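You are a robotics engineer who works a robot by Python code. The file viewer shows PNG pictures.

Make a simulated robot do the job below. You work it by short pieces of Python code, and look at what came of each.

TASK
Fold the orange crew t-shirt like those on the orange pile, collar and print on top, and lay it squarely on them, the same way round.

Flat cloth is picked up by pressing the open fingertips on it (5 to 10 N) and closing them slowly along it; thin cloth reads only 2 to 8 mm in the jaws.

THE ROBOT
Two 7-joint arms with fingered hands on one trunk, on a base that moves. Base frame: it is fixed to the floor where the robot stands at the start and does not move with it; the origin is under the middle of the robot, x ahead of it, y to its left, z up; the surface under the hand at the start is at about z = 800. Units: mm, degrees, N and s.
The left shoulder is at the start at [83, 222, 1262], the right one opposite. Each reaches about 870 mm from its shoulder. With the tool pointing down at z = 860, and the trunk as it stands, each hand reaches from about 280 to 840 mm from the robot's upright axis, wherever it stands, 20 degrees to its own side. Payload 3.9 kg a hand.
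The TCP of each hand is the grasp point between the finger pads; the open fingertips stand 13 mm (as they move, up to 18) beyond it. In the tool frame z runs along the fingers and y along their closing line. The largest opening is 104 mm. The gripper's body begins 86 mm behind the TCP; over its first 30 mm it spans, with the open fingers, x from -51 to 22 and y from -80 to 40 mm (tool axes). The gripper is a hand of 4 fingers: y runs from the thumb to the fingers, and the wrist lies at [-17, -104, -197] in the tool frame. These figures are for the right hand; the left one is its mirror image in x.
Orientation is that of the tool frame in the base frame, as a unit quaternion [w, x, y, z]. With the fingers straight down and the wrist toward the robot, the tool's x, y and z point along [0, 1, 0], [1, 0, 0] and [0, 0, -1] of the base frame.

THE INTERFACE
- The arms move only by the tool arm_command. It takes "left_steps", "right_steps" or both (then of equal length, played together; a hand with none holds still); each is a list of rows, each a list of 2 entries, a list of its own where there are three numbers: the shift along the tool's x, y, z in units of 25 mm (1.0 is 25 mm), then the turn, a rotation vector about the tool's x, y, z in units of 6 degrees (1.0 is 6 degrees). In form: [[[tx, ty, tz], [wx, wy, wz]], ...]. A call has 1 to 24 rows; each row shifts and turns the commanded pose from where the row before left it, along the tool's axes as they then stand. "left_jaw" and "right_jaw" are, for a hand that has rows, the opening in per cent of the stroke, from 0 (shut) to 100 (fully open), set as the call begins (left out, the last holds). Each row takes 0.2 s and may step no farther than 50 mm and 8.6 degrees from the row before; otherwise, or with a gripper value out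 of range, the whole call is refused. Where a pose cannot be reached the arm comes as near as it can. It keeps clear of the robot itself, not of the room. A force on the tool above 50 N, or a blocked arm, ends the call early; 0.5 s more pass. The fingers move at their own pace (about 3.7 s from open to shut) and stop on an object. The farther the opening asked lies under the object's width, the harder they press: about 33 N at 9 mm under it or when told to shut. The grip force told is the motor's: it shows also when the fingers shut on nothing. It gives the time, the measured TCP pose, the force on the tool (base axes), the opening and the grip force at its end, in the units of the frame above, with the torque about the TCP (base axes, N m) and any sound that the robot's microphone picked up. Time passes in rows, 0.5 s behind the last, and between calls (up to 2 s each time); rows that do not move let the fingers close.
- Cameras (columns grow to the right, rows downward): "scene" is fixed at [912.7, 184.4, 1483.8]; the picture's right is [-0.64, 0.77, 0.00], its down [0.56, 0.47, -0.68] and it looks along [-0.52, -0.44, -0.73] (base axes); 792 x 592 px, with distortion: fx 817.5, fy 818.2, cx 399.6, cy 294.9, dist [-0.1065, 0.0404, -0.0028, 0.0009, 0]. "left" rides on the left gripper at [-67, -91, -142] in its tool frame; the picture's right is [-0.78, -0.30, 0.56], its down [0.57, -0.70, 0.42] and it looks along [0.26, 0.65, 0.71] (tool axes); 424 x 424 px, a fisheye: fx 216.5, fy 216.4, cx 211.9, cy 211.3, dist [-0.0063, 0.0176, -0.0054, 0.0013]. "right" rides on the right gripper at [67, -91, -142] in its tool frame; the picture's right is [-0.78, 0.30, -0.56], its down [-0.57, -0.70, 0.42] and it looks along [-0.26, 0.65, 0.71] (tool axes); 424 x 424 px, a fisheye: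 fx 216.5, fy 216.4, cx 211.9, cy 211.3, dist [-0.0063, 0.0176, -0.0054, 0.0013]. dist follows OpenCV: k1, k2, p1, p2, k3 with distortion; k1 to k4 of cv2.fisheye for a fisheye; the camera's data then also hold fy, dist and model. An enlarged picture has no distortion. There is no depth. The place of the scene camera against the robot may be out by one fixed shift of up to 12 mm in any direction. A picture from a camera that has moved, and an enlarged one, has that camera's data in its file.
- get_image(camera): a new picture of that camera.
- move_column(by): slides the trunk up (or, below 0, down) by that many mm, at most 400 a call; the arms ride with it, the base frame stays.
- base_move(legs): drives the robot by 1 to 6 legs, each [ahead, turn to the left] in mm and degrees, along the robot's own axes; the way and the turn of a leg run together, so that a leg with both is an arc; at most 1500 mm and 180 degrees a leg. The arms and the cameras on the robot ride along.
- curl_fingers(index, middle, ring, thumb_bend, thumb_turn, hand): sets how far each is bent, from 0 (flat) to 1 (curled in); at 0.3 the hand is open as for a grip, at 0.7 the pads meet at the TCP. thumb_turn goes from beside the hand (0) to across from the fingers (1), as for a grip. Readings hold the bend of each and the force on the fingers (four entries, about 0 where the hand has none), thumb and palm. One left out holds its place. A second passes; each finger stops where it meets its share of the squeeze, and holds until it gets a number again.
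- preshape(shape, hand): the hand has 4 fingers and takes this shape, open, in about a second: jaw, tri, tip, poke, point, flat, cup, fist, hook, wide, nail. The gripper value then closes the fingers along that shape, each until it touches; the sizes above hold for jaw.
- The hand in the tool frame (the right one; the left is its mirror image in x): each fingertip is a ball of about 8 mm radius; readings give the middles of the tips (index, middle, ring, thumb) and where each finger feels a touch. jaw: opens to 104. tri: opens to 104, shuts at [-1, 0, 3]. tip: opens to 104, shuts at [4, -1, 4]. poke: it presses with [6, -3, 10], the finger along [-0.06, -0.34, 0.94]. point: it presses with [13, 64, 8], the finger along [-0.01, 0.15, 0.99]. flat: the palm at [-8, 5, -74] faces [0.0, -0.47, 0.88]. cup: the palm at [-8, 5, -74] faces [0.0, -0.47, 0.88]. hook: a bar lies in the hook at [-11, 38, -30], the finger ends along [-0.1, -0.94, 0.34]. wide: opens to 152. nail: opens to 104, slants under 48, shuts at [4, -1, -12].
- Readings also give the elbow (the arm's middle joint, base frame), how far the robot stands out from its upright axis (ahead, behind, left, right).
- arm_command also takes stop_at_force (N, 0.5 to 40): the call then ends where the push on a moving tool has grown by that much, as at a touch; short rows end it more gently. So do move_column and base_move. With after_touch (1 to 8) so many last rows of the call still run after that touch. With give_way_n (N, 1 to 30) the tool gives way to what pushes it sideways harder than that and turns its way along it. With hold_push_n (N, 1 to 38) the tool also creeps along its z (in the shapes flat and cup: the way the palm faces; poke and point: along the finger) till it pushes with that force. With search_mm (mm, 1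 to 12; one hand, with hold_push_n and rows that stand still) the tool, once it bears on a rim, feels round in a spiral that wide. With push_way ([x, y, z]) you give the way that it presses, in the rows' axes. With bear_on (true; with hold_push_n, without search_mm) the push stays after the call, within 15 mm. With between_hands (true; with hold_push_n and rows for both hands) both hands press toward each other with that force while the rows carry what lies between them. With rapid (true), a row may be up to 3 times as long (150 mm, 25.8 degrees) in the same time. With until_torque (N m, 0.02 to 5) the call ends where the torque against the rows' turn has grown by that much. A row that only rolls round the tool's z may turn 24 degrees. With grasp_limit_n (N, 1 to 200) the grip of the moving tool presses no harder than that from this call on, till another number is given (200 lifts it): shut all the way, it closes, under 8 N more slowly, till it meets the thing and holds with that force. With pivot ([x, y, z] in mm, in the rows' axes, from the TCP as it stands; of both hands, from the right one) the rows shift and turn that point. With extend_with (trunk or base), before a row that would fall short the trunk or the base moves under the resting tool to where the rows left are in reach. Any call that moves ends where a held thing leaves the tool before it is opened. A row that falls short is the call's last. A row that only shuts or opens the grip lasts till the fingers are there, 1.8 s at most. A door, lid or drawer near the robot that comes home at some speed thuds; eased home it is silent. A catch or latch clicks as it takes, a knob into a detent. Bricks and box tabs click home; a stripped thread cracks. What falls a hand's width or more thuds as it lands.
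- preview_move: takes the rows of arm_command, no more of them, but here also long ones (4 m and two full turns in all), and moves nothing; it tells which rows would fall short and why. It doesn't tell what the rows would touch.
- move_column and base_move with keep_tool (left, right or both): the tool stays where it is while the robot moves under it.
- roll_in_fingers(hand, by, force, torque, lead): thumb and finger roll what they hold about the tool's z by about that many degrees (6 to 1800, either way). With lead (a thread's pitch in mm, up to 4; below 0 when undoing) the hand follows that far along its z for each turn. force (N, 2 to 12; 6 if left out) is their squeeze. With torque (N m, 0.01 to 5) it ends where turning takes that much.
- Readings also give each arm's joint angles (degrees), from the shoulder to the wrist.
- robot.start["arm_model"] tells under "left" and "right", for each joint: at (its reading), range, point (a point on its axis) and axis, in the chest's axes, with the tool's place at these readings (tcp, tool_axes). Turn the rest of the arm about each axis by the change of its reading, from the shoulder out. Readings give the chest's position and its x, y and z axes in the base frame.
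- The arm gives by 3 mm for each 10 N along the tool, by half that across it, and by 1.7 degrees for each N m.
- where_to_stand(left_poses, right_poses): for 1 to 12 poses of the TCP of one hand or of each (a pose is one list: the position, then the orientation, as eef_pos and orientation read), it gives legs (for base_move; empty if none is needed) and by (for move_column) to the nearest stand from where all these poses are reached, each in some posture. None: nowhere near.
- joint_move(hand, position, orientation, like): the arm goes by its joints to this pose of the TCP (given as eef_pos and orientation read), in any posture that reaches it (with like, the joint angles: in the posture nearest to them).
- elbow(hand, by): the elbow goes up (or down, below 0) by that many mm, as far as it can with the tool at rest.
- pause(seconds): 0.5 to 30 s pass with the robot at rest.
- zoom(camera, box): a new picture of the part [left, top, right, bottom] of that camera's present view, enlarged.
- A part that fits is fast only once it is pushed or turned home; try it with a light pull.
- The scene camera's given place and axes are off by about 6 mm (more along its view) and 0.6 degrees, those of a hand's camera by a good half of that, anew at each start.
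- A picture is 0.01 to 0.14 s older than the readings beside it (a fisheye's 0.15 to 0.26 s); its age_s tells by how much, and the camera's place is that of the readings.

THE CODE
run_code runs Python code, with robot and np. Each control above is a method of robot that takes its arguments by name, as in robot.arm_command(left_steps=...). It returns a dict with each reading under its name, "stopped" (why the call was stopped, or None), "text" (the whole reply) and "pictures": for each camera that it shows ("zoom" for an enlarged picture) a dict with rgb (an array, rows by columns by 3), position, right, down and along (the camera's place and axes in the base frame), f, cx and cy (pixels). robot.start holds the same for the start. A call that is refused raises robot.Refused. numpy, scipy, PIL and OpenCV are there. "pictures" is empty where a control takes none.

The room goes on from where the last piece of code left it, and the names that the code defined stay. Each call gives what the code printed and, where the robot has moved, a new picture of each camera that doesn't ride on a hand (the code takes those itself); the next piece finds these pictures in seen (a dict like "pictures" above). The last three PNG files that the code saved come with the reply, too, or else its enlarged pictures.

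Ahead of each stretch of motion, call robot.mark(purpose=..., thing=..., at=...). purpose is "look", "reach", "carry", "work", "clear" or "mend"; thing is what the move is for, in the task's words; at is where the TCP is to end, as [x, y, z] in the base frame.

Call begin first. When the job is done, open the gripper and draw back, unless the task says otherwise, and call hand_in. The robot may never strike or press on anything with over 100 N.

Request:
begin()

```text
The code runs in /workdir/runs/start0.
clock: 0.0
left_eef_pos: [593.3, 123.9, 1084.1]
left_orientation: [0.003, 0.708, 0.707, 0.0]
left_force: [0.0, 0.0, 0.0]
left_wrist_torque: [0.0, 0.0, 0.0]
left_opening: 103.6
left_finger_force: 0.0
left_shape: jaw
left_bend: [0.3, 0.3, 0.3, 0.3, 0.98]
left_finger forces: [0.0, 0.1, 0.0, 0.0, 0.0, 0.0]
left_fingertips: [[-12.3, 59.4, 2.3], [10.9, 59.9, 5.2], [35.3, 59.7, 0.0], [-0.2, -59.8, 0.9]]
left_joint angles: [40.6, 38.2, -32.5, 116.5, 30.3, -96.7, 52.0]
left_elbow: [282.0, 363.9, 1104.0]
right_eef_pos: [541.2, -268.0, 1095.0]
right_orientation: [-0.001, 0.704, 0.71, 0.0]
right_force: [0.0, 0.0, 0.0]
right_wrist_torque: [0.0, 0.0, 0.0]
right_opening: 103.6
right_finger_force: 0.0
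right_shape: jaw
right_bend: [0.3, 0.3, 0.3, 0.3, 0.98]
right_finger forces: [0.0, 0.1, 0.0, 0.0, 0.1, 0.0]
right_fingertips: [[11.9, 59.2, 3.0], [-10.8, 60.2, 4.2], [-34.3, 59.2, 0.0], [0.8, -59.5, 0.6]]
right_joint angles: [43.8, 91.3, -36.2, 112.2, -104.5, 62.5, -142.1]
right_elbow: [168.1, -497.9, 1293.9]
trunk travel left (down, up): [-710.0, 230.0]
robot x, y, heading: [2.1, -1.8, -0.2]
stands out: [670.0, 240.0, 440.0, 570.0]
chest position: [0.3, -0.1, 1257.6]
chest axes: [[1.0, 0.0, -0.0002], [0.0, 1.0, 0.0001], [0.0002, -0.0001, 1.0]]
at 0 s; pictures: scene
```

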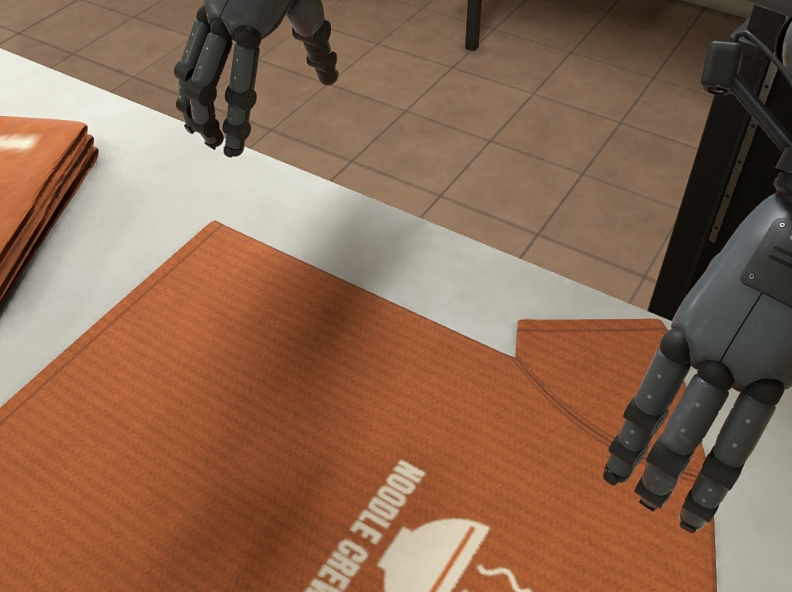

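```python
from PIL import Image
import cv2, json
print(robot.start.keys())
print(robot.start['arm_model'])
def save(p,name,s=1):
    im=Image.fromarray(p['rgb'])
    if s!=1: im=im.resize((int(im.width*s),int(im.height*s)),Image.LANCZOS)
    im.save(name)
L=robot.get_image(camera='left'); R=robot.get_image(camera='right')
print(L['text'])
pl=L['pictures']['left']; pr=R['pictures']['right']
print({k:v for k,v in pl.items() if k!='rgb'})
print({k:v for k,v in pr.items() if k!='rgb'})
save(pl,'l.png',2); save(pr,'r.png',2)
```

```text
dict_keys(['stopped', 'text', 'clock', 'left_eef_pos', 'left_orientation', 'left_force', 'left_wrist_torque', 'left_opening', 'left_finger_force', 'left_shape', 'left_bend', 'left_finger forces', 'left_fingertips', 'left_joint angles', 'left_elbow', 'right_eef_pos', 'right_orientation', 'right_force', 'right_wrist_torque', 'right_opening', 'right_finger_force', 'right_shape', 'right_bend', 'right_finger forces', 'right_fingertips', 'right_joint angles', 'right_elbow', 'trunk travel left (down, up)', 'robot x, y, heading', 'stands out', 'chest position', 'chest axes', 'pictures', 'arm_model'])
{'left': {'at': [40.59, 38.23, -32.5, 116.49, 30.33, -96.72, 51.98], 'range': [[-66.0, 170.0], [-23.0, 147.0], [-147.0, 147.0], [2.0, 144.0], [-164.0, 164.0], [-115.0, 115.0], [-172.0, 172.0]], 'point': [[69.8, 153.6, 0.1], [83.1, 221.7, 4.8], [135.8, 269.6, -44.7], [281.6, 363.6, -153.3], [353.2, 285.1, -114.5], [488.0, 141.9, 22.7], [521.2, 141.7, -21.1]], 'axis': [[0.0001, -0.9554, -0.2955], [0.7592, -0.1922, 0.6218], [-0.6074, -0.5524, 0.5709], [-0.2108, -0.5808, -0.7863], [-0.4145, 0.7816, -0.4662], [-0.629, -0.6163, -0.4738], [-0.6046, 0.0048, 0.7965]], 'slides': [False, False, False, False, False, False, False], 'tcp': [593.1, 124.1, -173.4], 'tool_axes':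 [[0.0026, 1.0, -0.004], [1.0, -0.0026, 0.0035], [0.0035, -0.004, -1.0]]}, 'right': {'at': [43.82, 91.3, -36.24, 112.21, -104.48, 62.45, -142.06], 'range': [[-66.0, 170.0], [-23.0, 147.0], [-147.0, 147.0], [2.0, 144.0], [-164.0, 164.0], [-115.0, 115.0], [-172.0, 172.0]], 'point': [[69.8, -153.5, 0.1], [84.0, -221.3, 5.6], [100.4, -306.0, 13.9], [167.9, -497.9, 36.0], [274.8, -462.3, 45.3], [436.8, -285.9, 34.4], [469.8, -285.5, -9.6]], 'axis': [[-0.0001, -0.9553, 0.2956], [-0.7214, -0.2047, -0.6616], [0.1896, -0.9772, 0.0956], [-0.1109, 0.0755, 0.991], [0.8316, 0.5531, 0.0509], [-0.4992, 0.7845, -0.368], [0.6004, 0.007, -0.7996]], 'slides': [False, False, False, False, False, False, False], 'tcp': [540.7, -267.7, -162.3], 'tool_axes': [[-0.0096, 1.0, 0.0016], [1.0, 0.0096, -0.0017], [-0.0017, 0.0016, -1.0]]}}
taken
{'position': array([ 501.9,   57. , 1226.1]), 'right': array([-0.2981, -0.7781, -0.5529]), 'down': array([-0.6992,  0.5723, -0.4285]), 'along': array([ 0.6498,  0.2589, -0.7146]), 'f': 216.5, 'cx': 211.9, 'cy': 211.3, 'fy': 216.4, 'dist': array([-0.0063,  0.0176, -0.0054,  0.0013]), 'model': 'fisheye', 'age_s': 0.175}
{'position': array([ 449.9, -202.4, 1237.4]), 'right': array([ 0.3057, -0.7729,  0.5561]), 'down': array([-0.6979, -0.5791, -0.4213]), 'along': array([ 0.6477, -0.2593, -0.7165]), 'f': 216.5, 'cx': 211.9, 'cy': 211.3, 'fy': 216.4, 'dist': array([-0.0063,  0.0176, -0.0054,  0.0013]), 'model': 'fisheye', 'age_s': 0.244}
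at 0 s; pictures: l.png, r.png
```

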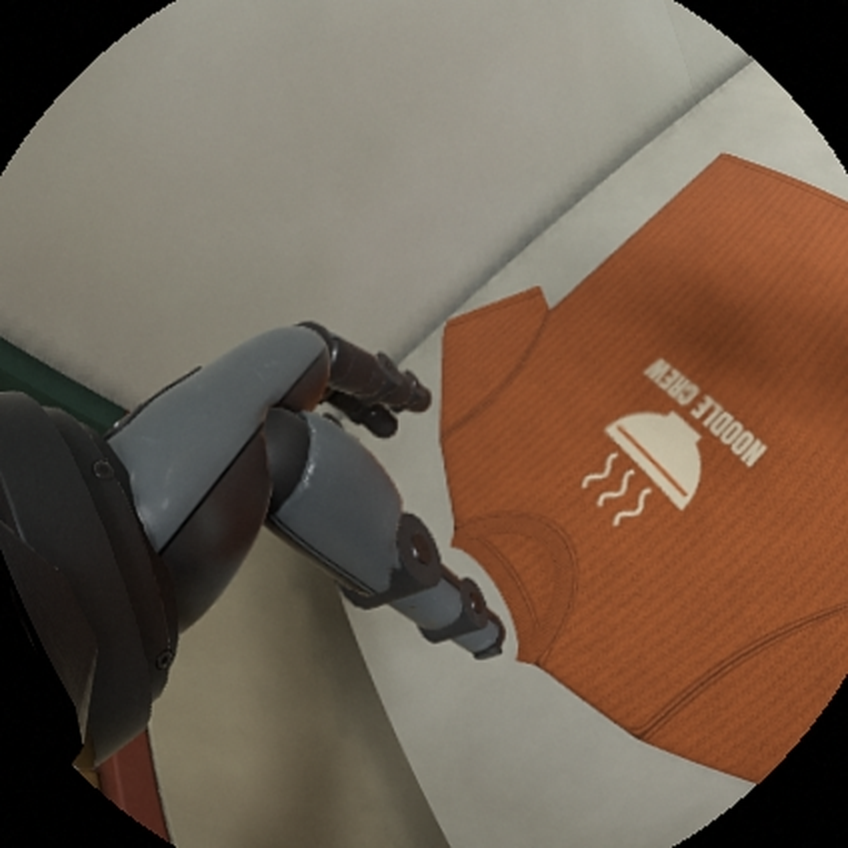

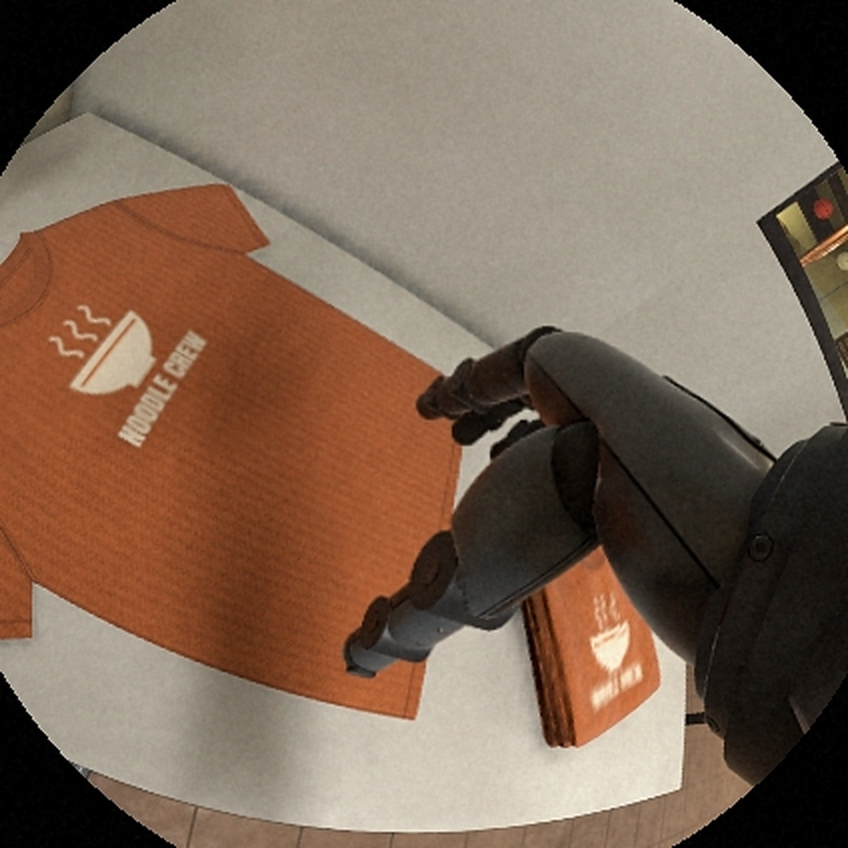

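```python
ps=robot.start['pictures']['scene']
print({k:v for k,v in ps.items() if k!='rgb'})
def project(p,P):
    P=np.asarray(P,float); sh=P.shape[:-1]
    d=P.reshape(-1,3)-p['position']
    x=d@p['right']; y=d@p['down']; z=d@p['along']
    fy=p.get('fy',p['f']); dist=p.get('dist',None); model=p.get('model',None)
    if model=='fisheye':
        r=np.hypot(x,y)+1e-9; th=np.arctan2(r,z); k=dist
        td=th*(1+k[0]*th**2+k[1]*th**4+k[2]*th**6+k[3]*th**8)
        u=p['f']*td*x/r+p['cx']; v=fy*td*y/r+p['cy']
        bad=th>1.35
    else:
        a=x/z;b=y/z; bad=z<=0
        if dist is not None and len(dist):
            k1,k2,p1,p2,k3=dist; r2=a*a+b*b; f=1+k1*r2+k2*r2**2+k3*r2**3
            bad|=r2>1.0
            a,b=a*f+2*p1*a*b+p2*(r2+2*a*a), b*f+p1*(r2+2*b*b)+2*p2*a*b
        u=p['f']*a+p['cx']; v=fy*b+p['cy']
    u[bad]=-1e4; v[bad]=-1e4
    return np.stack([u,v],-1).reshape(sh+(2,))
def ray(p,u,v):
    fy=p.get('fy',p['f']); dist=p.get('dist',None); model=p.get('model',None)
    K=np.array([[p['f'],0,p['cx']],[0,fy,p['cy']],[0,0,1.]])
    pt=np.array([[[u,v]]],float)
    if model=='fisheye': a,b=cv2.fisheye.undistortPoints(pt,K,np.array(dist,float))[0,0]
    elif dist is not None and len(dist): a,b=cv2.undistortPoints(pt,K,np.array(dist,float))[0,0]
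    else: a,b=(u-p['cx'])/p['f'],(v-p['cy'])/fy
    d=a*p['right']+b*p['down']+p['along']; return d/np.linalg.norm(d)
def onz(p,u,v,z=800):
    d=ray(p,u,v); return p['position']+d*(z-p['position'][2])/d[2]
def tri(obs):
    A=np.zeros((3,3));b=np.zeros(3)
    for p,u,v in obs:
        d=ray(p,u,v);M=np.eye(3)-np.outer(d,d);A+=M;b+=M@p['position']
    X=np.linalg.solve(A,b)
    return X,[np.linalg.norm(np.cross(X-p['position'],ray(p,u,v))) for p,u,v in obs]
def ortho(p,z=800,xr=(200,1200),yr=(-900,500),s=1.0,grid=100,name=None):
    # picture: up=+x, left=+y
    xs=np.arange(xr[1],xr[0],-1/s); ys=np.arange(yr[1],yr[0],-1/s)
    Y,X=np.meshgrid(ys,xs); P=np.stack([X,Y,np.full_like(X,z)],-1)
    uv=project(p,P).astype(np.float32)
    im=cv2.remap(np.ascontiguousarray(p['rgb']),uv[...,0],uv[...,1],cv2.INTER_CUBIC)
    if grid:
        ov=im.copy()
        for x in range(int(np.ceil(xr[0]/grid))*grid,int(xr[1])+1,grid):
            r=int(round((xr[1]-x)*s)); cv2.line(ov,(0,r),(im.shape[1],r),(0,255,255),1)
        for y in range(int(np.ceil(yr[0]/grid))*grid,int(yr[1])+1,grid):
            c=int(round((yr[1]-y)*s)); cv2.line(ov,(c,0),(c,im.shape[0]),(0,255,255),1)
        im=cv2.addWeighted(ov,0.35,im,0.65,0)
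        for x in range(int(np.ceil(xr[0]/grid))*grid,int(xr[1])+1,grid):
            r=int(round((xr[1]-x)*s)); cv2.putText(im,str(x),(2,r-2),0,0.4,(0,0,255),1)
        for y in range(int(np.ceil(yr[0]/grid))*grid,int(yr[1])+1,grid):
            c=int(round((yr[1]-y)*s)); cv2.putText(im,str(y),(c+2,12),0,0.4,(0,0,255),1)
    if name: Image.fromarray(im).save(name)
    return im
ortho(ps,name='os.png',s=0.9);ortho(pl,name='ol.png',s=0.9);ortho(pr,name='or.png',s=0.9)
```

```text
{'position': array([ 912.7,  184.4, 1483.8]), 'right': array([-0.6408,  0.7677,  0.    ]), 'down': array([ 0.5629,  0.4699, -0.68  ]), 'along': array([-0.522 , -0.4358, -0.7332]), 'f': 817.5, 'cx': 399.6, 'cy': 294.9, 'fy': 818.2, 'dist': array([-0.1065,  0.0404, -0.0028,  0.0009,  0.    ]), 'model': 'radial', 'age_s': 0.048}
at 0 s; pictures: os.png, ol.png, or.png
```

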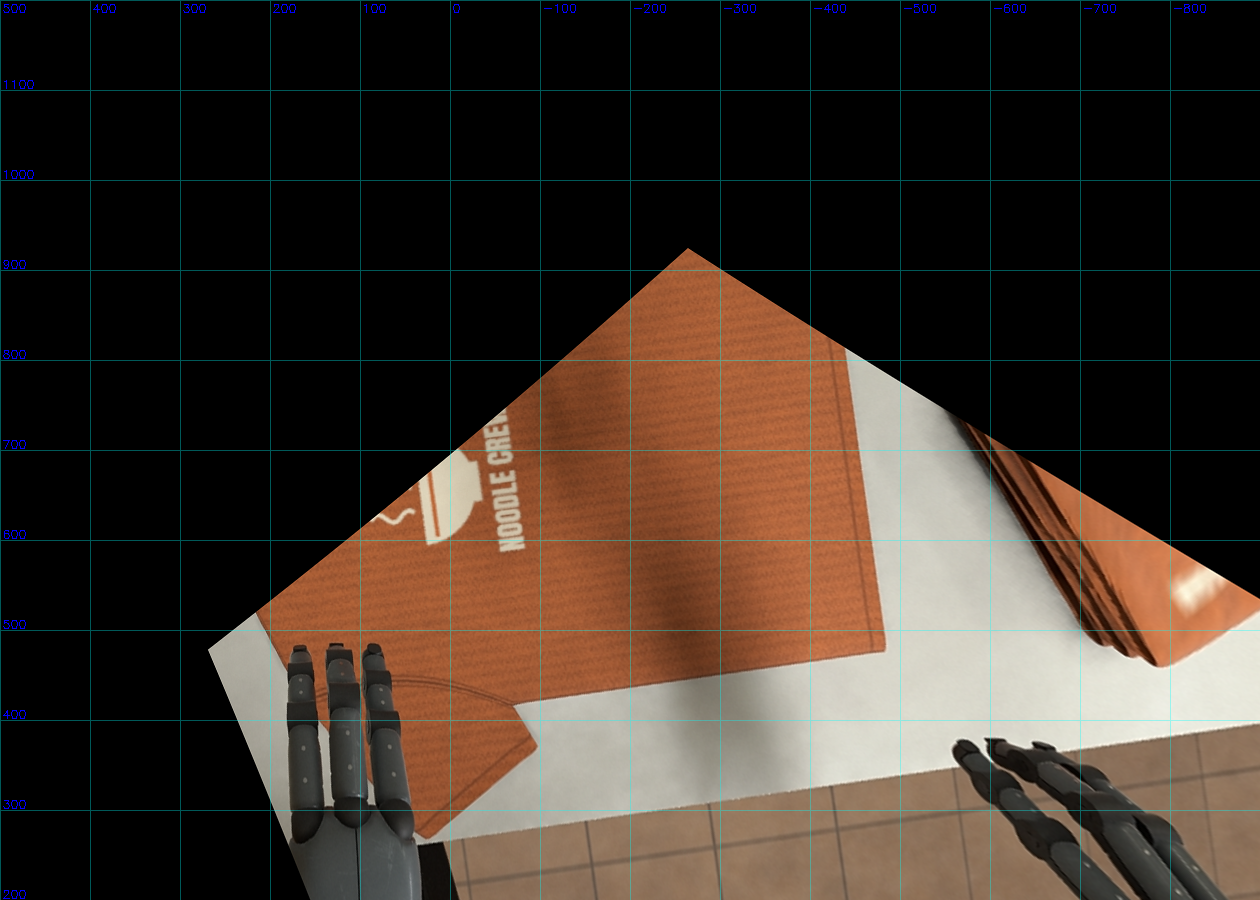

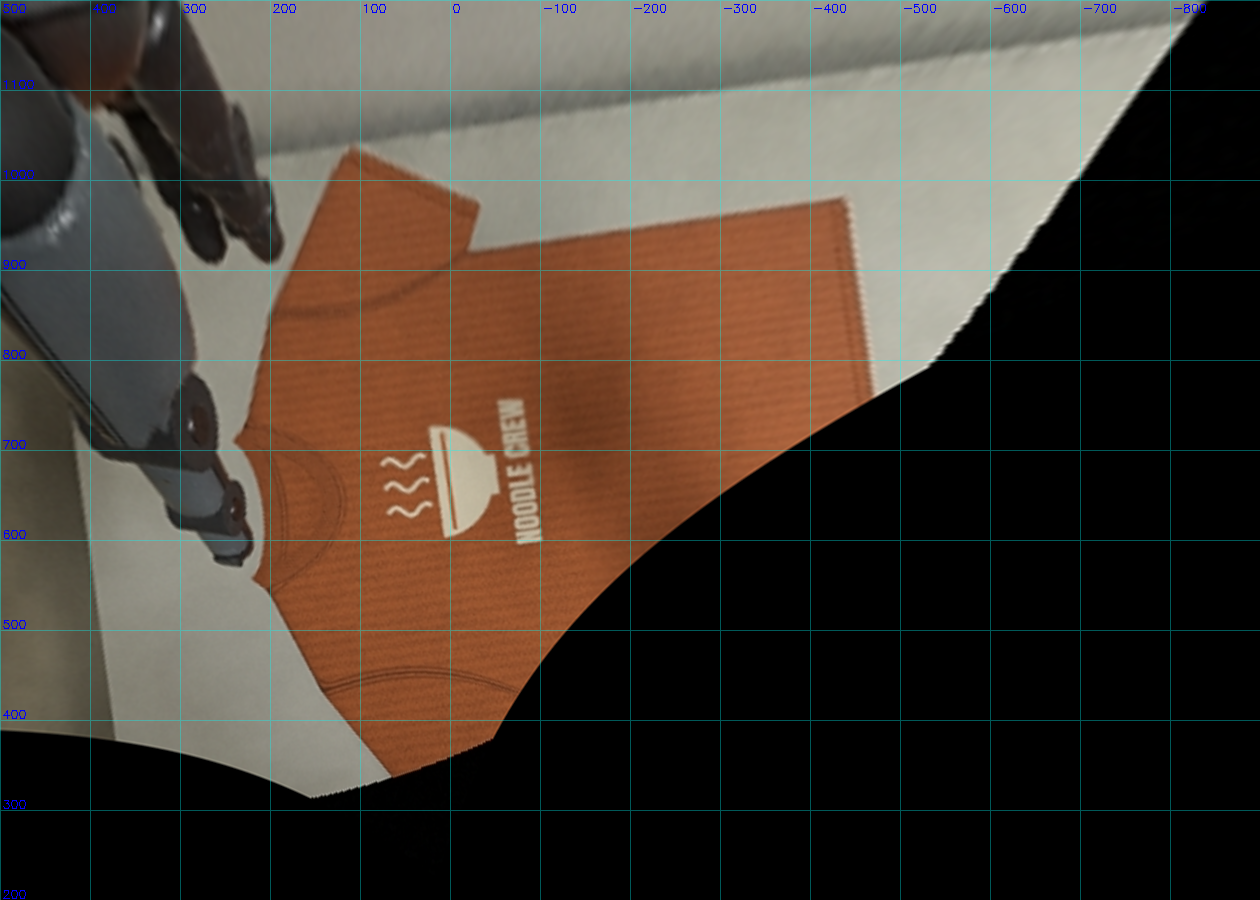

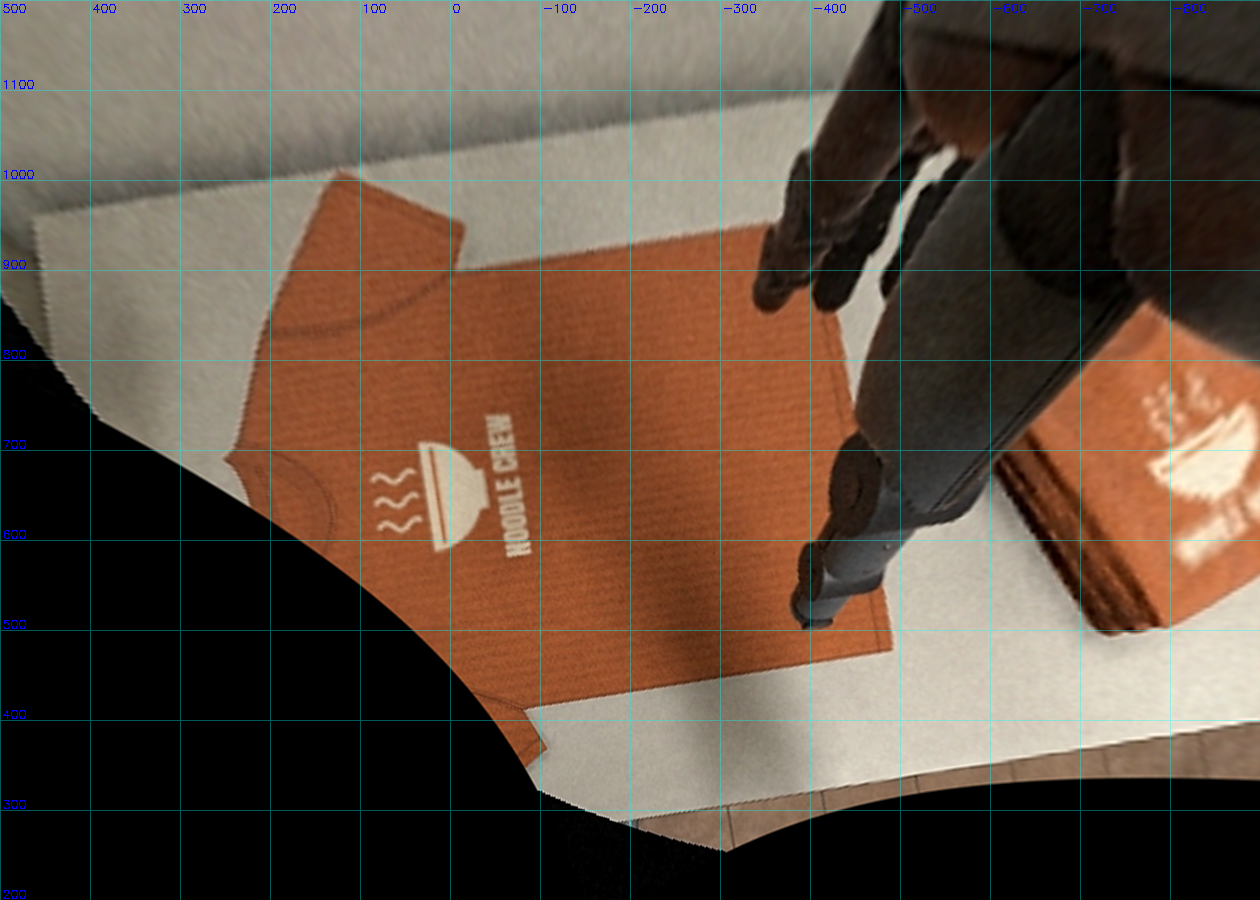

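```python
z1=robot.zoom(camera='right',box=[245,265,355,385])['pictures']['zoom']
z2=robot.zoom(camera='scene',box=[0,90,170,330])['pictures']['zoom']
z3=robot.zoom(camera='left',box=[205,225,325,345])['pictures']['zoom']
print(z1['rgb'].shape,z2['rgb'].shape)
print({k:v for k,v in z1.items() if k!='rgb'})
save(z1,'z1.png');save(z2,'z2.png');save(z3,'z3.png')
```

```text
(424, 424, 3) (588, 792, 3)
{'position': array([ 449.9, -202.4, 1237.4]), 'right': array([ 0.3057, -0.7729,  0.5561]), 'down': array([-0.6979, -0.5791, -0.4213]), 'along': array([ 0.6477, -0.2593, -0.7165]), 'f': 410.2, 'cx': -38.2, 'cy': -105.0, 'age_s': 0.244}
at 0 s; pictures: z1.png, z2.png, z3.png
```

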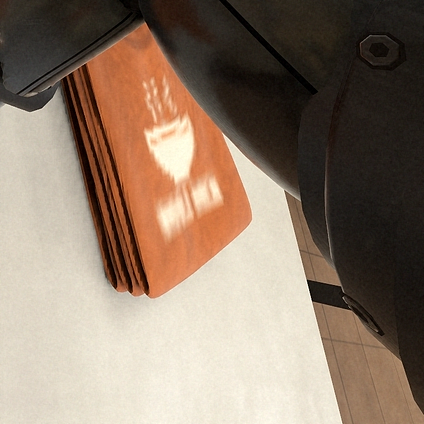

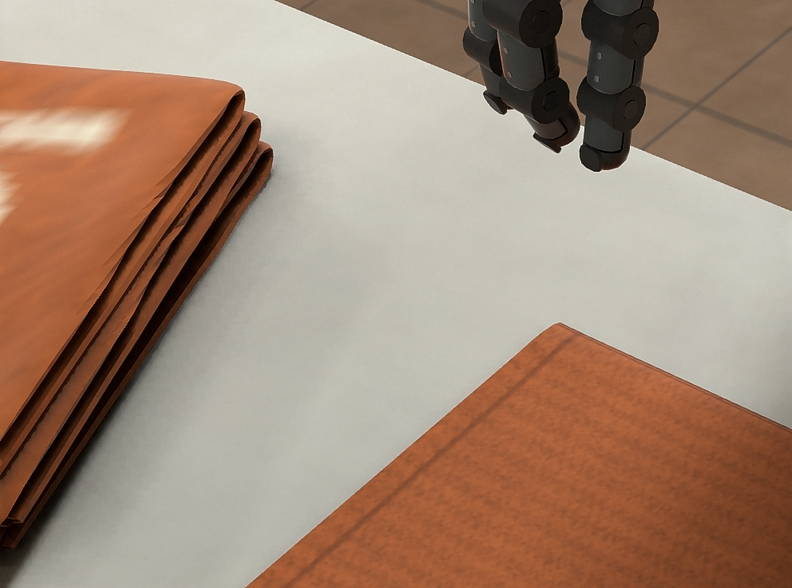

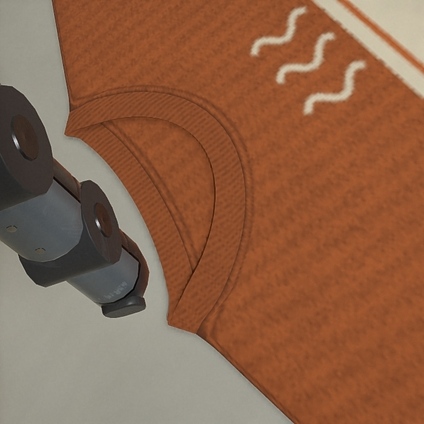

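```python
def zoomat(cam,p,P,half):
    u,v=project(p,np.array([P],float))[0]
    H,W=p['rgb'].shape[:2]
    hx=half*W/H
    u=min(max(u,hx),W-hx); v=min(max(v,half),H-half)
    return robot.zoom(camera=cam,box=[int(u-hx),int(v-half),int(u+hx),int(v+half)])['pictures']['zoom']
def mosaic(cam,p,z,xr,yr,s,half=50,step=150,grid=50,name=None):
    base=ortho(p,z,xr,yr,s,grid=0); best=np.full(base.shape[:2],1e9); out=base.copy()
    xs=np.arange(xr[1],xr[0],-1/s); ys=np.arange(yr[1],yr[0],-1/s)
    Y,X=np.meshgrid(ys,xs); P=np.stack([X,Y,np.full_like(X,z)],-1)
    uv=project(p,P); H,W=p['rgb'].shape[:2]
    ok=(uv[...,0]>0)&(uv[...,0]<W)&(uv[...,1]>0)&(uv[...,1]<H)
    u0,u1,v0,v1=uv[ok][:,0].min(),uv[ok][:,0].max(),uv[ok][:,1].min(),uv[ok][:,1].max()
    zs=[]
    for u in np.linspace(u0+half*.6,u1-half*.6,max(1,int(np.ceil((u1-u0)/(1.4*half))))):
        for v in np.linspace(v0+half*.6,v1-half*.6,max(1,int(np.ceil((v1-v0)/(1.4*half))))):
            if not (ok&(abs(uv[...,0]-u)<half*.7)&(abs(uv[...,1]-v)<half*.7)).any(): continue
            uu=min(max(u,half),W-half); vv=min(max(v,half),H-half)
            try: q=robot.zoom(camera=cam,box=[int(uu-half),int(vv-half),int(uu+half),int(vv+half)])['pictures']['zoom']
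            except Exception as e: print(e); continue
            zs.append(q)
            w=project(q,P).astype(np.float32); h2,w2=q['rgb'].shape[:2]
            d=np.maximum(abs(w[...,0]/w2-.5),abs(w[...,1]/h2-.5))
            m=(d<0.495)&(d<best)
            im=cv2.remap(np.ascontiguousarray(q['rgb']),w[...,0],w[...,1],cv2.INTER_LINEAR)
            out[m]=im[m]; best[m]=d[m]
    raw=out.copy()
    out=addgrid(out,xr,yr,s,grid)
    if name: Image.fromarray(out).save(name)
    return raw,zs
def addgrid(im,xr,yr,s,grid):
    if not grid: return im
    ov=im.copy()
    XS=range(int(np.ceil(xr[0]/grid))*grid,int(xr[1])+1,grid); YS=range(int(np.ceil(yr[0]/grid))*grid,int(yr[1])+1,grid)
    for x in XS:
        r=int(round((xr[1]-x)*s)); cv2.line(ov,(0,r),(im.shape[1],r),(0,255,255),1)
    for y in YS:
        c=int(round((yr[1]-y)*s)); cv2.line(ov,(c,0),(c,im.shape[0]),(0,255,255),1)
    im=cv2.addWeighted(ov,0.3,im,0.7,0)
    for x in XS:
        r=int(round((xr[1]-x)*s)); cv2.putText(im,str(x),(2,r-2),0,0.4,(0,0,255),1)
    for y in YS:
        c=int(round((yr[1]-y)*s)); cv2.putText(im,str(y),(c+2,12),0,0.4,(0,0,255),1)
    return im
mr,zr0=mosaic('right',pr,850,(350,950),(-1100,-450),1.5,half=40,name='pr.png')
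ms,zs0=mosaic('scene',ps,850,(350,950),(-1100,-450),1.5,half=80,name='psn.png')
print(len(zr0),len(zs0))
```

```text
14 11
at 0 s; pictures: pr.png, psn.png
```

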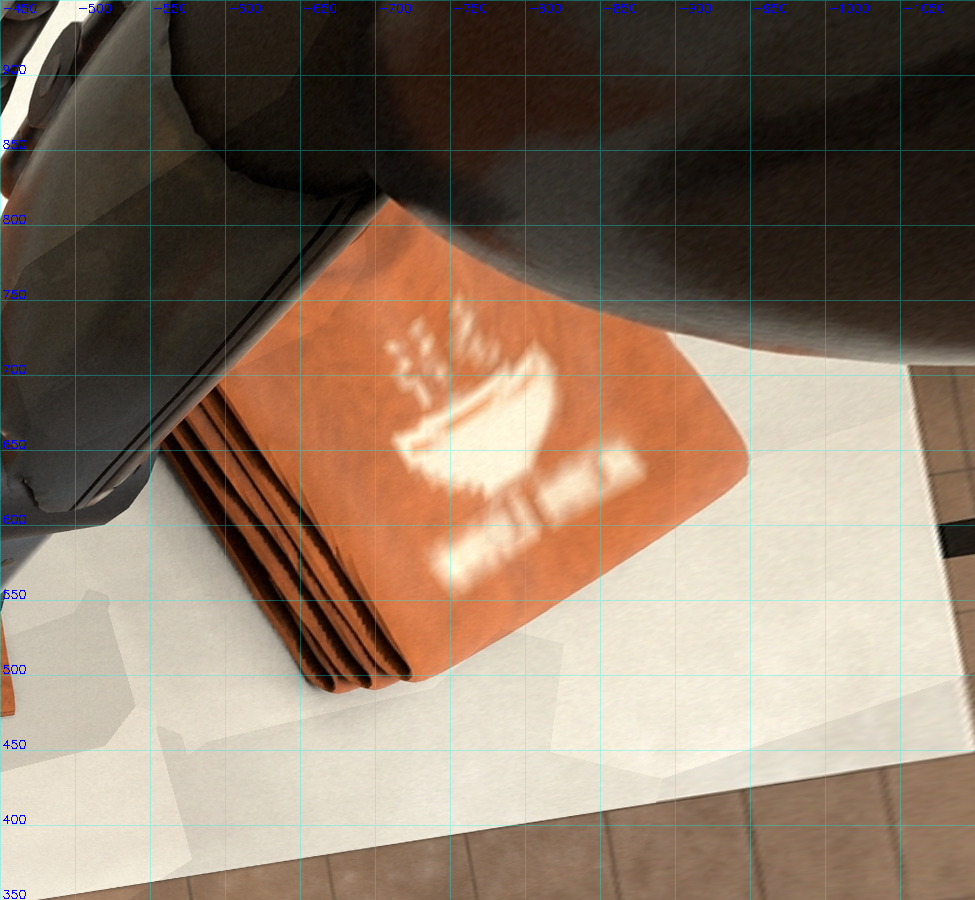

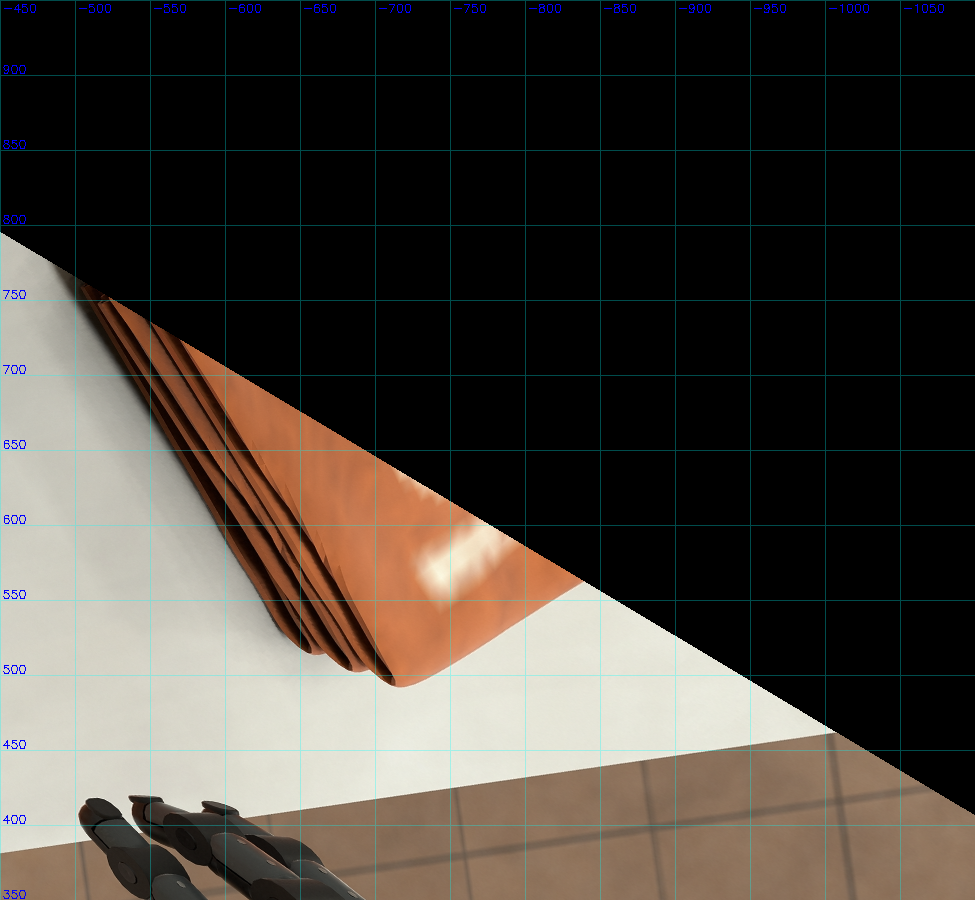

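```python
XR=(230,1080);YR=(-560,320)
a,zl1=mosaic('left',pl,800,XR,YR,1.3,half=45,name='a.png')
b,zr1=mosaic('right',pr,800,XR,YR,1.3,half=45,name='b.png')
c,zs1=mosaic('scene',ps,800,XR,YR,1.3,half=100,name='c.png')
```

```text
at 0 s; pictures: a.png, b.png, c.png
```

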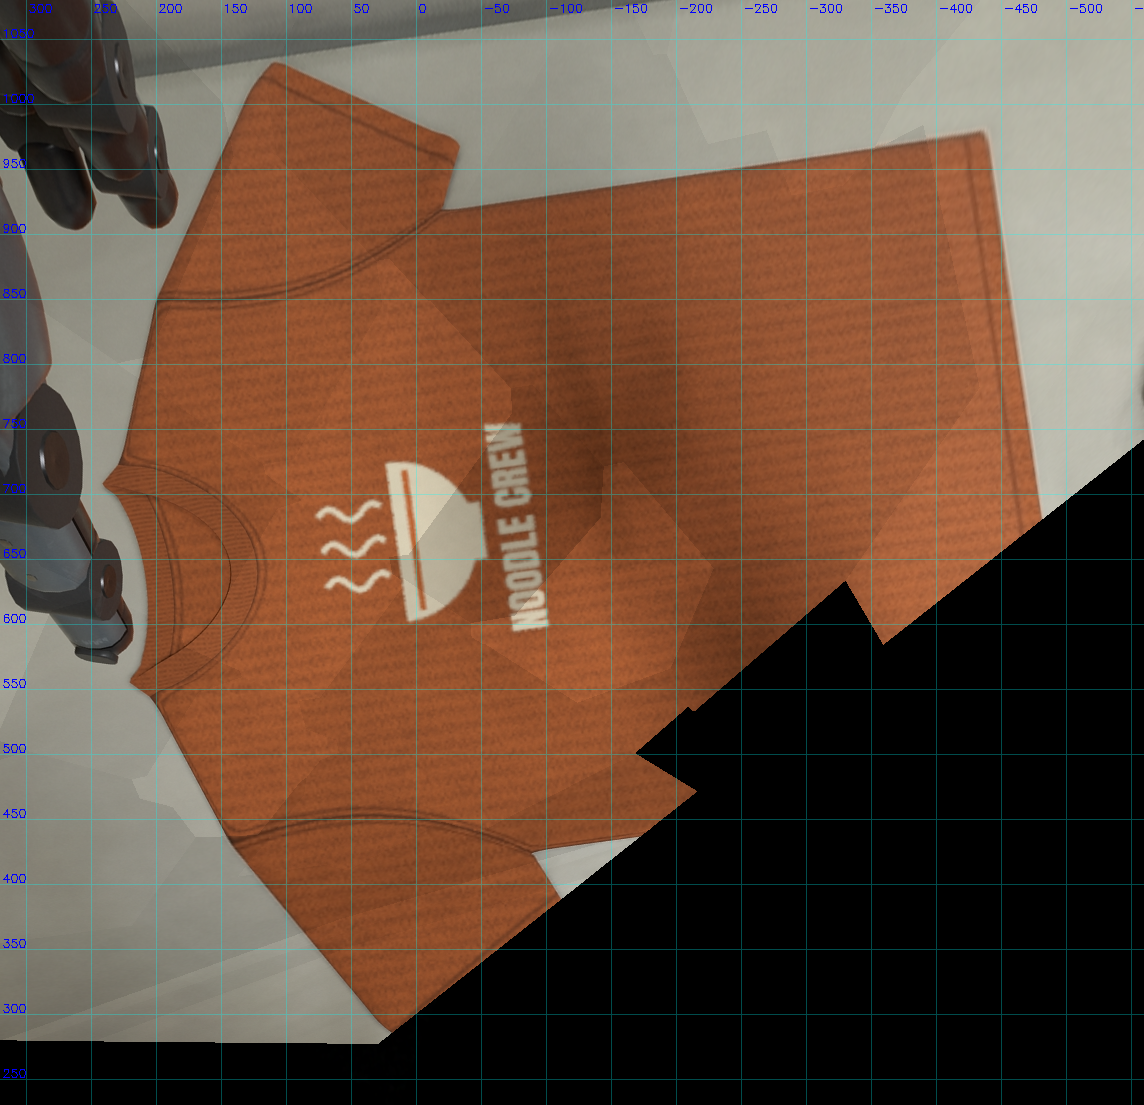

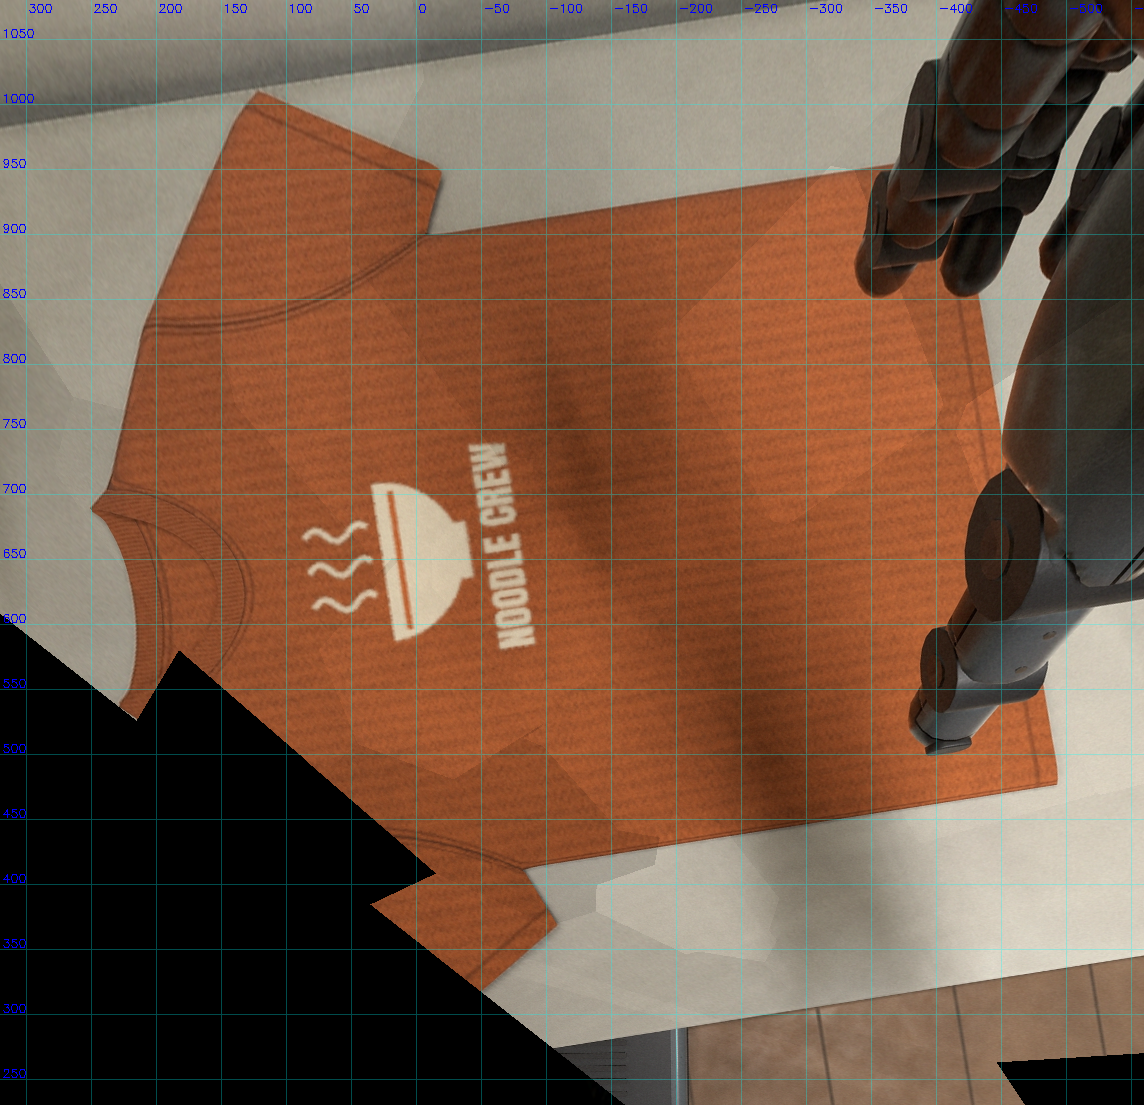

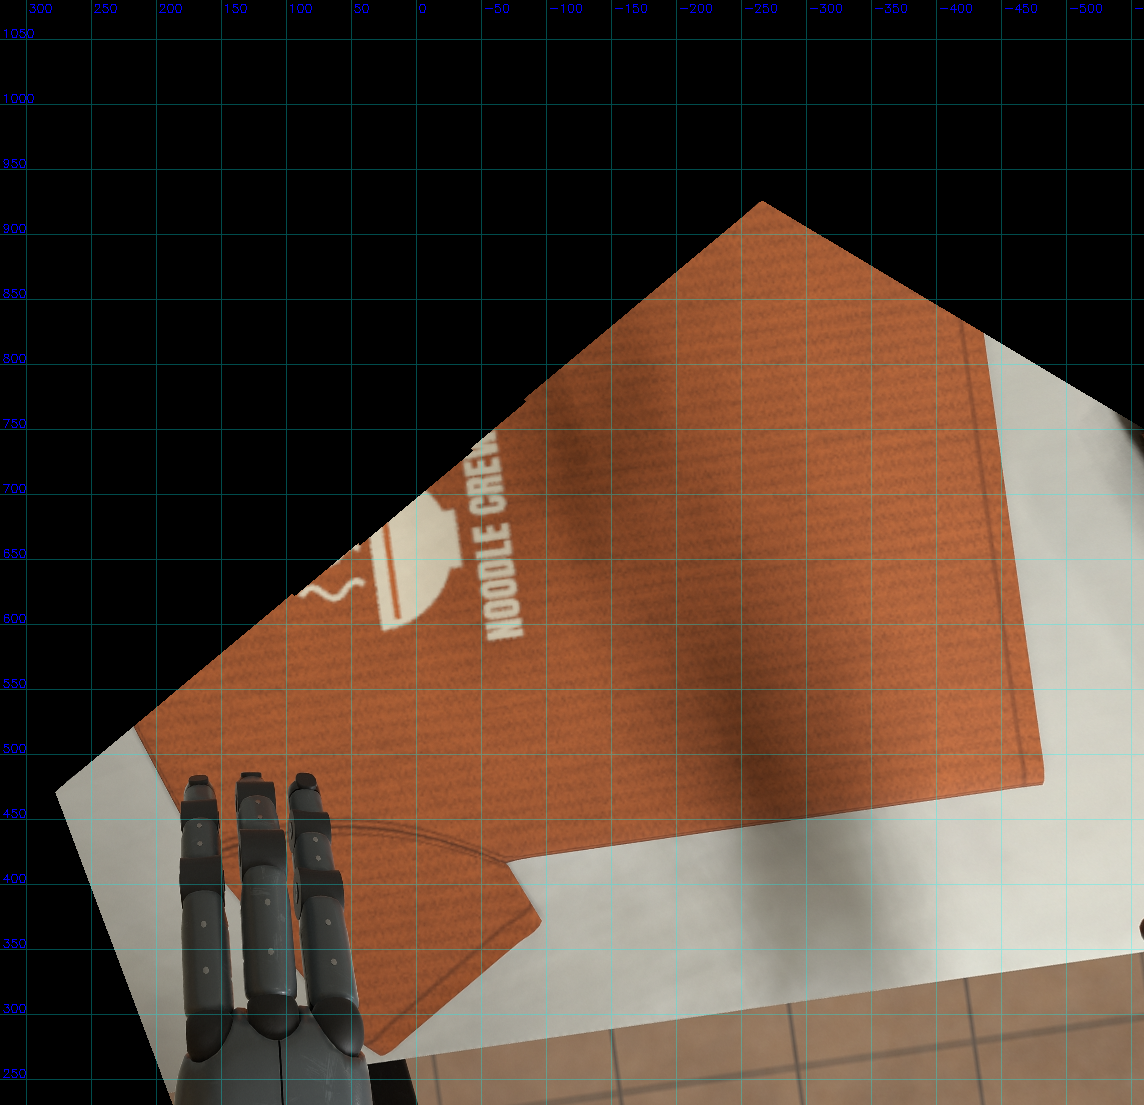

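```python
from scipy.spatial.transform import Rotation as Rot
from scipy.optimize import least_squares
fa=dict(fst=(275,63),fsl=(459,146),fap=(443,210),fh=(987,131),fss=(157,301),fc=(104,484),nc=(130,681),nss=(232,843),nap=(532,852),bf=(386,464),bn=(409,622),ff=(479,502),fn=(488,557),N1=(512,632),N2=(549,628),W=(485,425))
fb=dict(fst=(258,92),fsl=(442,173),fap=(428,235),fss=(144,328),fc=(91,508),nap=(524,868),nsl=(558,924),nh=(1057,783),bf=(371,485),bn=(396,641),ff=(464,521),fn=(473,576),N1=(499,649),N2=(535,644),W=(469,445))
fc=dict(nap=(507,862),nsl=(542,921),nh=(1044,784),bn=(383,631),ff=(454,510),fn=(462,566),N1=(487,641),N2=(523,636),nst=(383,1056))
names=sorted(set(fa)|set(fb)|set(fc))
cams=[pl,pr,ps]; fs=[fa,fb,fc]
def w(px): return np.array([1080-px[1]/1.3,320-px[0]/1.3,800])
def axes(p): return np.stack([p['right'],p['down'],p['along']],1)
def res(v):
    z=v[18]; pts=v[19:].reshape(-1,2); r=[]
    for i,(p,f) in enumerate(zip(cams,fs)):
        dp=v[6*i:6*i+3]; dr=v[6*i+3:6*i+6]; Rm=Rot.from_rotvec(np.radians(dr)).as_matrix()
        for n,px in f.items():
            d=Rm@(w(px)-p['position']); o=p['position']+dp
            X=o+d*(z-o[2])/d[2]; r+=list((X[:2]-pts[names.index(n)])/1.0)
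        r+=list(dp/(4 if i<2 else 7)); r+=list(dr/0.45)
    r.append((z-802)/5)
    return np.array(r)
v0=np.r_[np.zeros(18),802,np.concatenate([w((fa.get(n) or fb.get(n) or fc.get(n)))[:2] for n in names])]
sol=least_squares(res,v0); v=sol.x
np.set_printoptions(precision=1,suppress=True,linewidth=160)
print(np.round(v[:18].reshape(3,6),2),v[18],np.abs(sol.fun).max())
F={n:v[19:].reshape(-1,2)[i] for i,n in enumerate(names)}
for n in names: print(n,F[n])
eu=(F['fh']-F['nh'])+(F['fap']-F['nap'])+(F['fss']-F['nss']); eu/=np.linalg.norm(eu); ev=np.array([-eu[1],eu[0]])
O=(F['fh']+F['nh'])/2
print('angle',np.degrees(np.arctan2(eu[1],eu[0])),O)
for n in names: print(n,np.array([(F[n]-O)@eu,(F[n]-O)@ev]))
CAL=v[:18].reshape(3,6).copy()
```

```text
[[-3.1  4.2  0.3  0.2  0.1  0.2]
 [ 3.9 -1.8  1.7 -0.1 -0.4 -0.6]
 [-2.4 -7.5 -3.2 -0.4 -0.2  0.4]] 800.4704057056979 1.3899765824627894
N1 [589.9 -67.2]
N2 [593.5 -95.2]
W [748.6 -45.5]
bf [718.5  30.4]
bn [597.2  12.2]
fap [913.  -13.9]
fc [702.8 247.1]
ff [689.7 -41.3]
fh [ 972.8 -427.5]
fn [647.1 -48. ]
fsl [961.7 -25.5]
fss [843.  206.1]
fst [1026.   116.4]
nap [421.  -83.9]
nc [551.5 226.5]
nh [ 481.8 -497. ]
nsl [ 376.7 -110.7]
nss [427.  147.5]
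nst [273.1  10.4]
angle 8.063955839493195 [ 727.3 -462.2]
N1 [-80.6 410.4]
N2 [-81.  382.2]
W [ 79.6 409.6]
bf [ 60.4 489. ]
bn [-62.2 488. ]
fap [246.8 417.9]
fc [ 75.3 705.8]
ff [ 21.8 422.1]
fh [247.9  -0. ]
fn [-21.3 421.4]
fsl [293.4 399.5]
fss [208.3 645.5]
fst [376.9 531. ]
nap [-250.3  417.5]
nc [-77.5 706.5]
nh [-247.9    0. ]
nsl [-297.8  397.2]
nss [-211.8  645.8]
nst [-383.4  531.7]
at 0 s; pictures: none, as the robot has not moved
```

```python
import time,shutil
S=robot.start
TH=np.degrees(np.arctan2(eu[1],eu[0]))
def T(u,v,h=0): 
    q=O+u*eu+v*ev; return np.array([q[0],q[1],800+h])
def toT(P): 
    P=np.asarray(P,float); return np.array([(P[:2]-O)@eu,(P[:2]-O)@ev,P[2]-800])
R0=np.array([[0,1,0],[1,0,0],[0,0,-1.]]).T
def ori(yaw,tilt=0,roll=0):
    # yaw: heading of tool y; tilt>0: fingers point forward (along heading); roll about heading
    return Rot.from_euler('z',yaw,degrees=True)*Rot.from_euler('x',roll,degrees=True)*Rot.from_euler('y',-tilt,degrees=True)*Rot.from_matrix(R0)
def pose(st,h):
    q=st[h+'_orientation']; return np.array(st[h+'_eef_pos'],float),Rot.from_quat([q[1],q[2],q[3],q[0]])
def quat(R):
    q=R.as_quat(); return [q[3],q[0],q[1],q[2]]
def rows(p0,Rr,path):
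    out=[]
    for p,R in path:
        out.append([list(map(float,Rr.inv().apply(p-p0)/25)),list(map(float,np.degrees((Rr.inv()*R).as_rotvec())/6))]); p0,Rr=p,R
    return out
print(ori(0,30).as_matrix())
def wp(v,lst): return [(T(u,v,h),ori(TH,t)) for u,h,t in lst]
lst=[(-135,60,0),(-135,13,0),(-160,270,15),(-220,540,35),(-100,400,35),(25,275,30),(-110,130,25),(-225,25,25)]
r=robot.preview_move(left_steps=rows(*pose(S,'left'),wp(640,lst)),right_steps=rows(*pose(S,'right'),wp(30,lst)))
print(r['text'])
```

```text
[[ 0.   0.9  0.5]
 [ 1.   0.   0. ]
 [ 0.   0.5 -0.9]]
left hand would fall short: row 4, 5 (row 4: the arm would meet the robot's body; short by 173.0 mm and 13.0 degrees; another posture of the arm reaches the last pose; with extend_with the robot looks for a place from which the rows are in reach)
right hand would fall short: row 1, 2, 3, 4, 5, 6, 7 (row 1: joint 7 at its end (1 is at the shoulder); short by 95.0 mm and 3.0 degrees; another posture of the arm reaches the last pose; with extend_with the robot looks for a place from which the rows are in reach)
left fingertips at the last pose, as now bent (base frame): [[470.0, 136.0, 847.0], [469.0, 159.0, 847.0], [464.0, 182.0, 850.0], [361.0, 133.0, 799.0]]
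right fingertips at the last pose, as now bent (base frame): [[553.0, -444.0, 847.0], [557.0, -467.0, 847.0], [558.0, -491.0, 850.0], [447.0, -472.0, 799.0]]
at 0 s; pictures: scene
```

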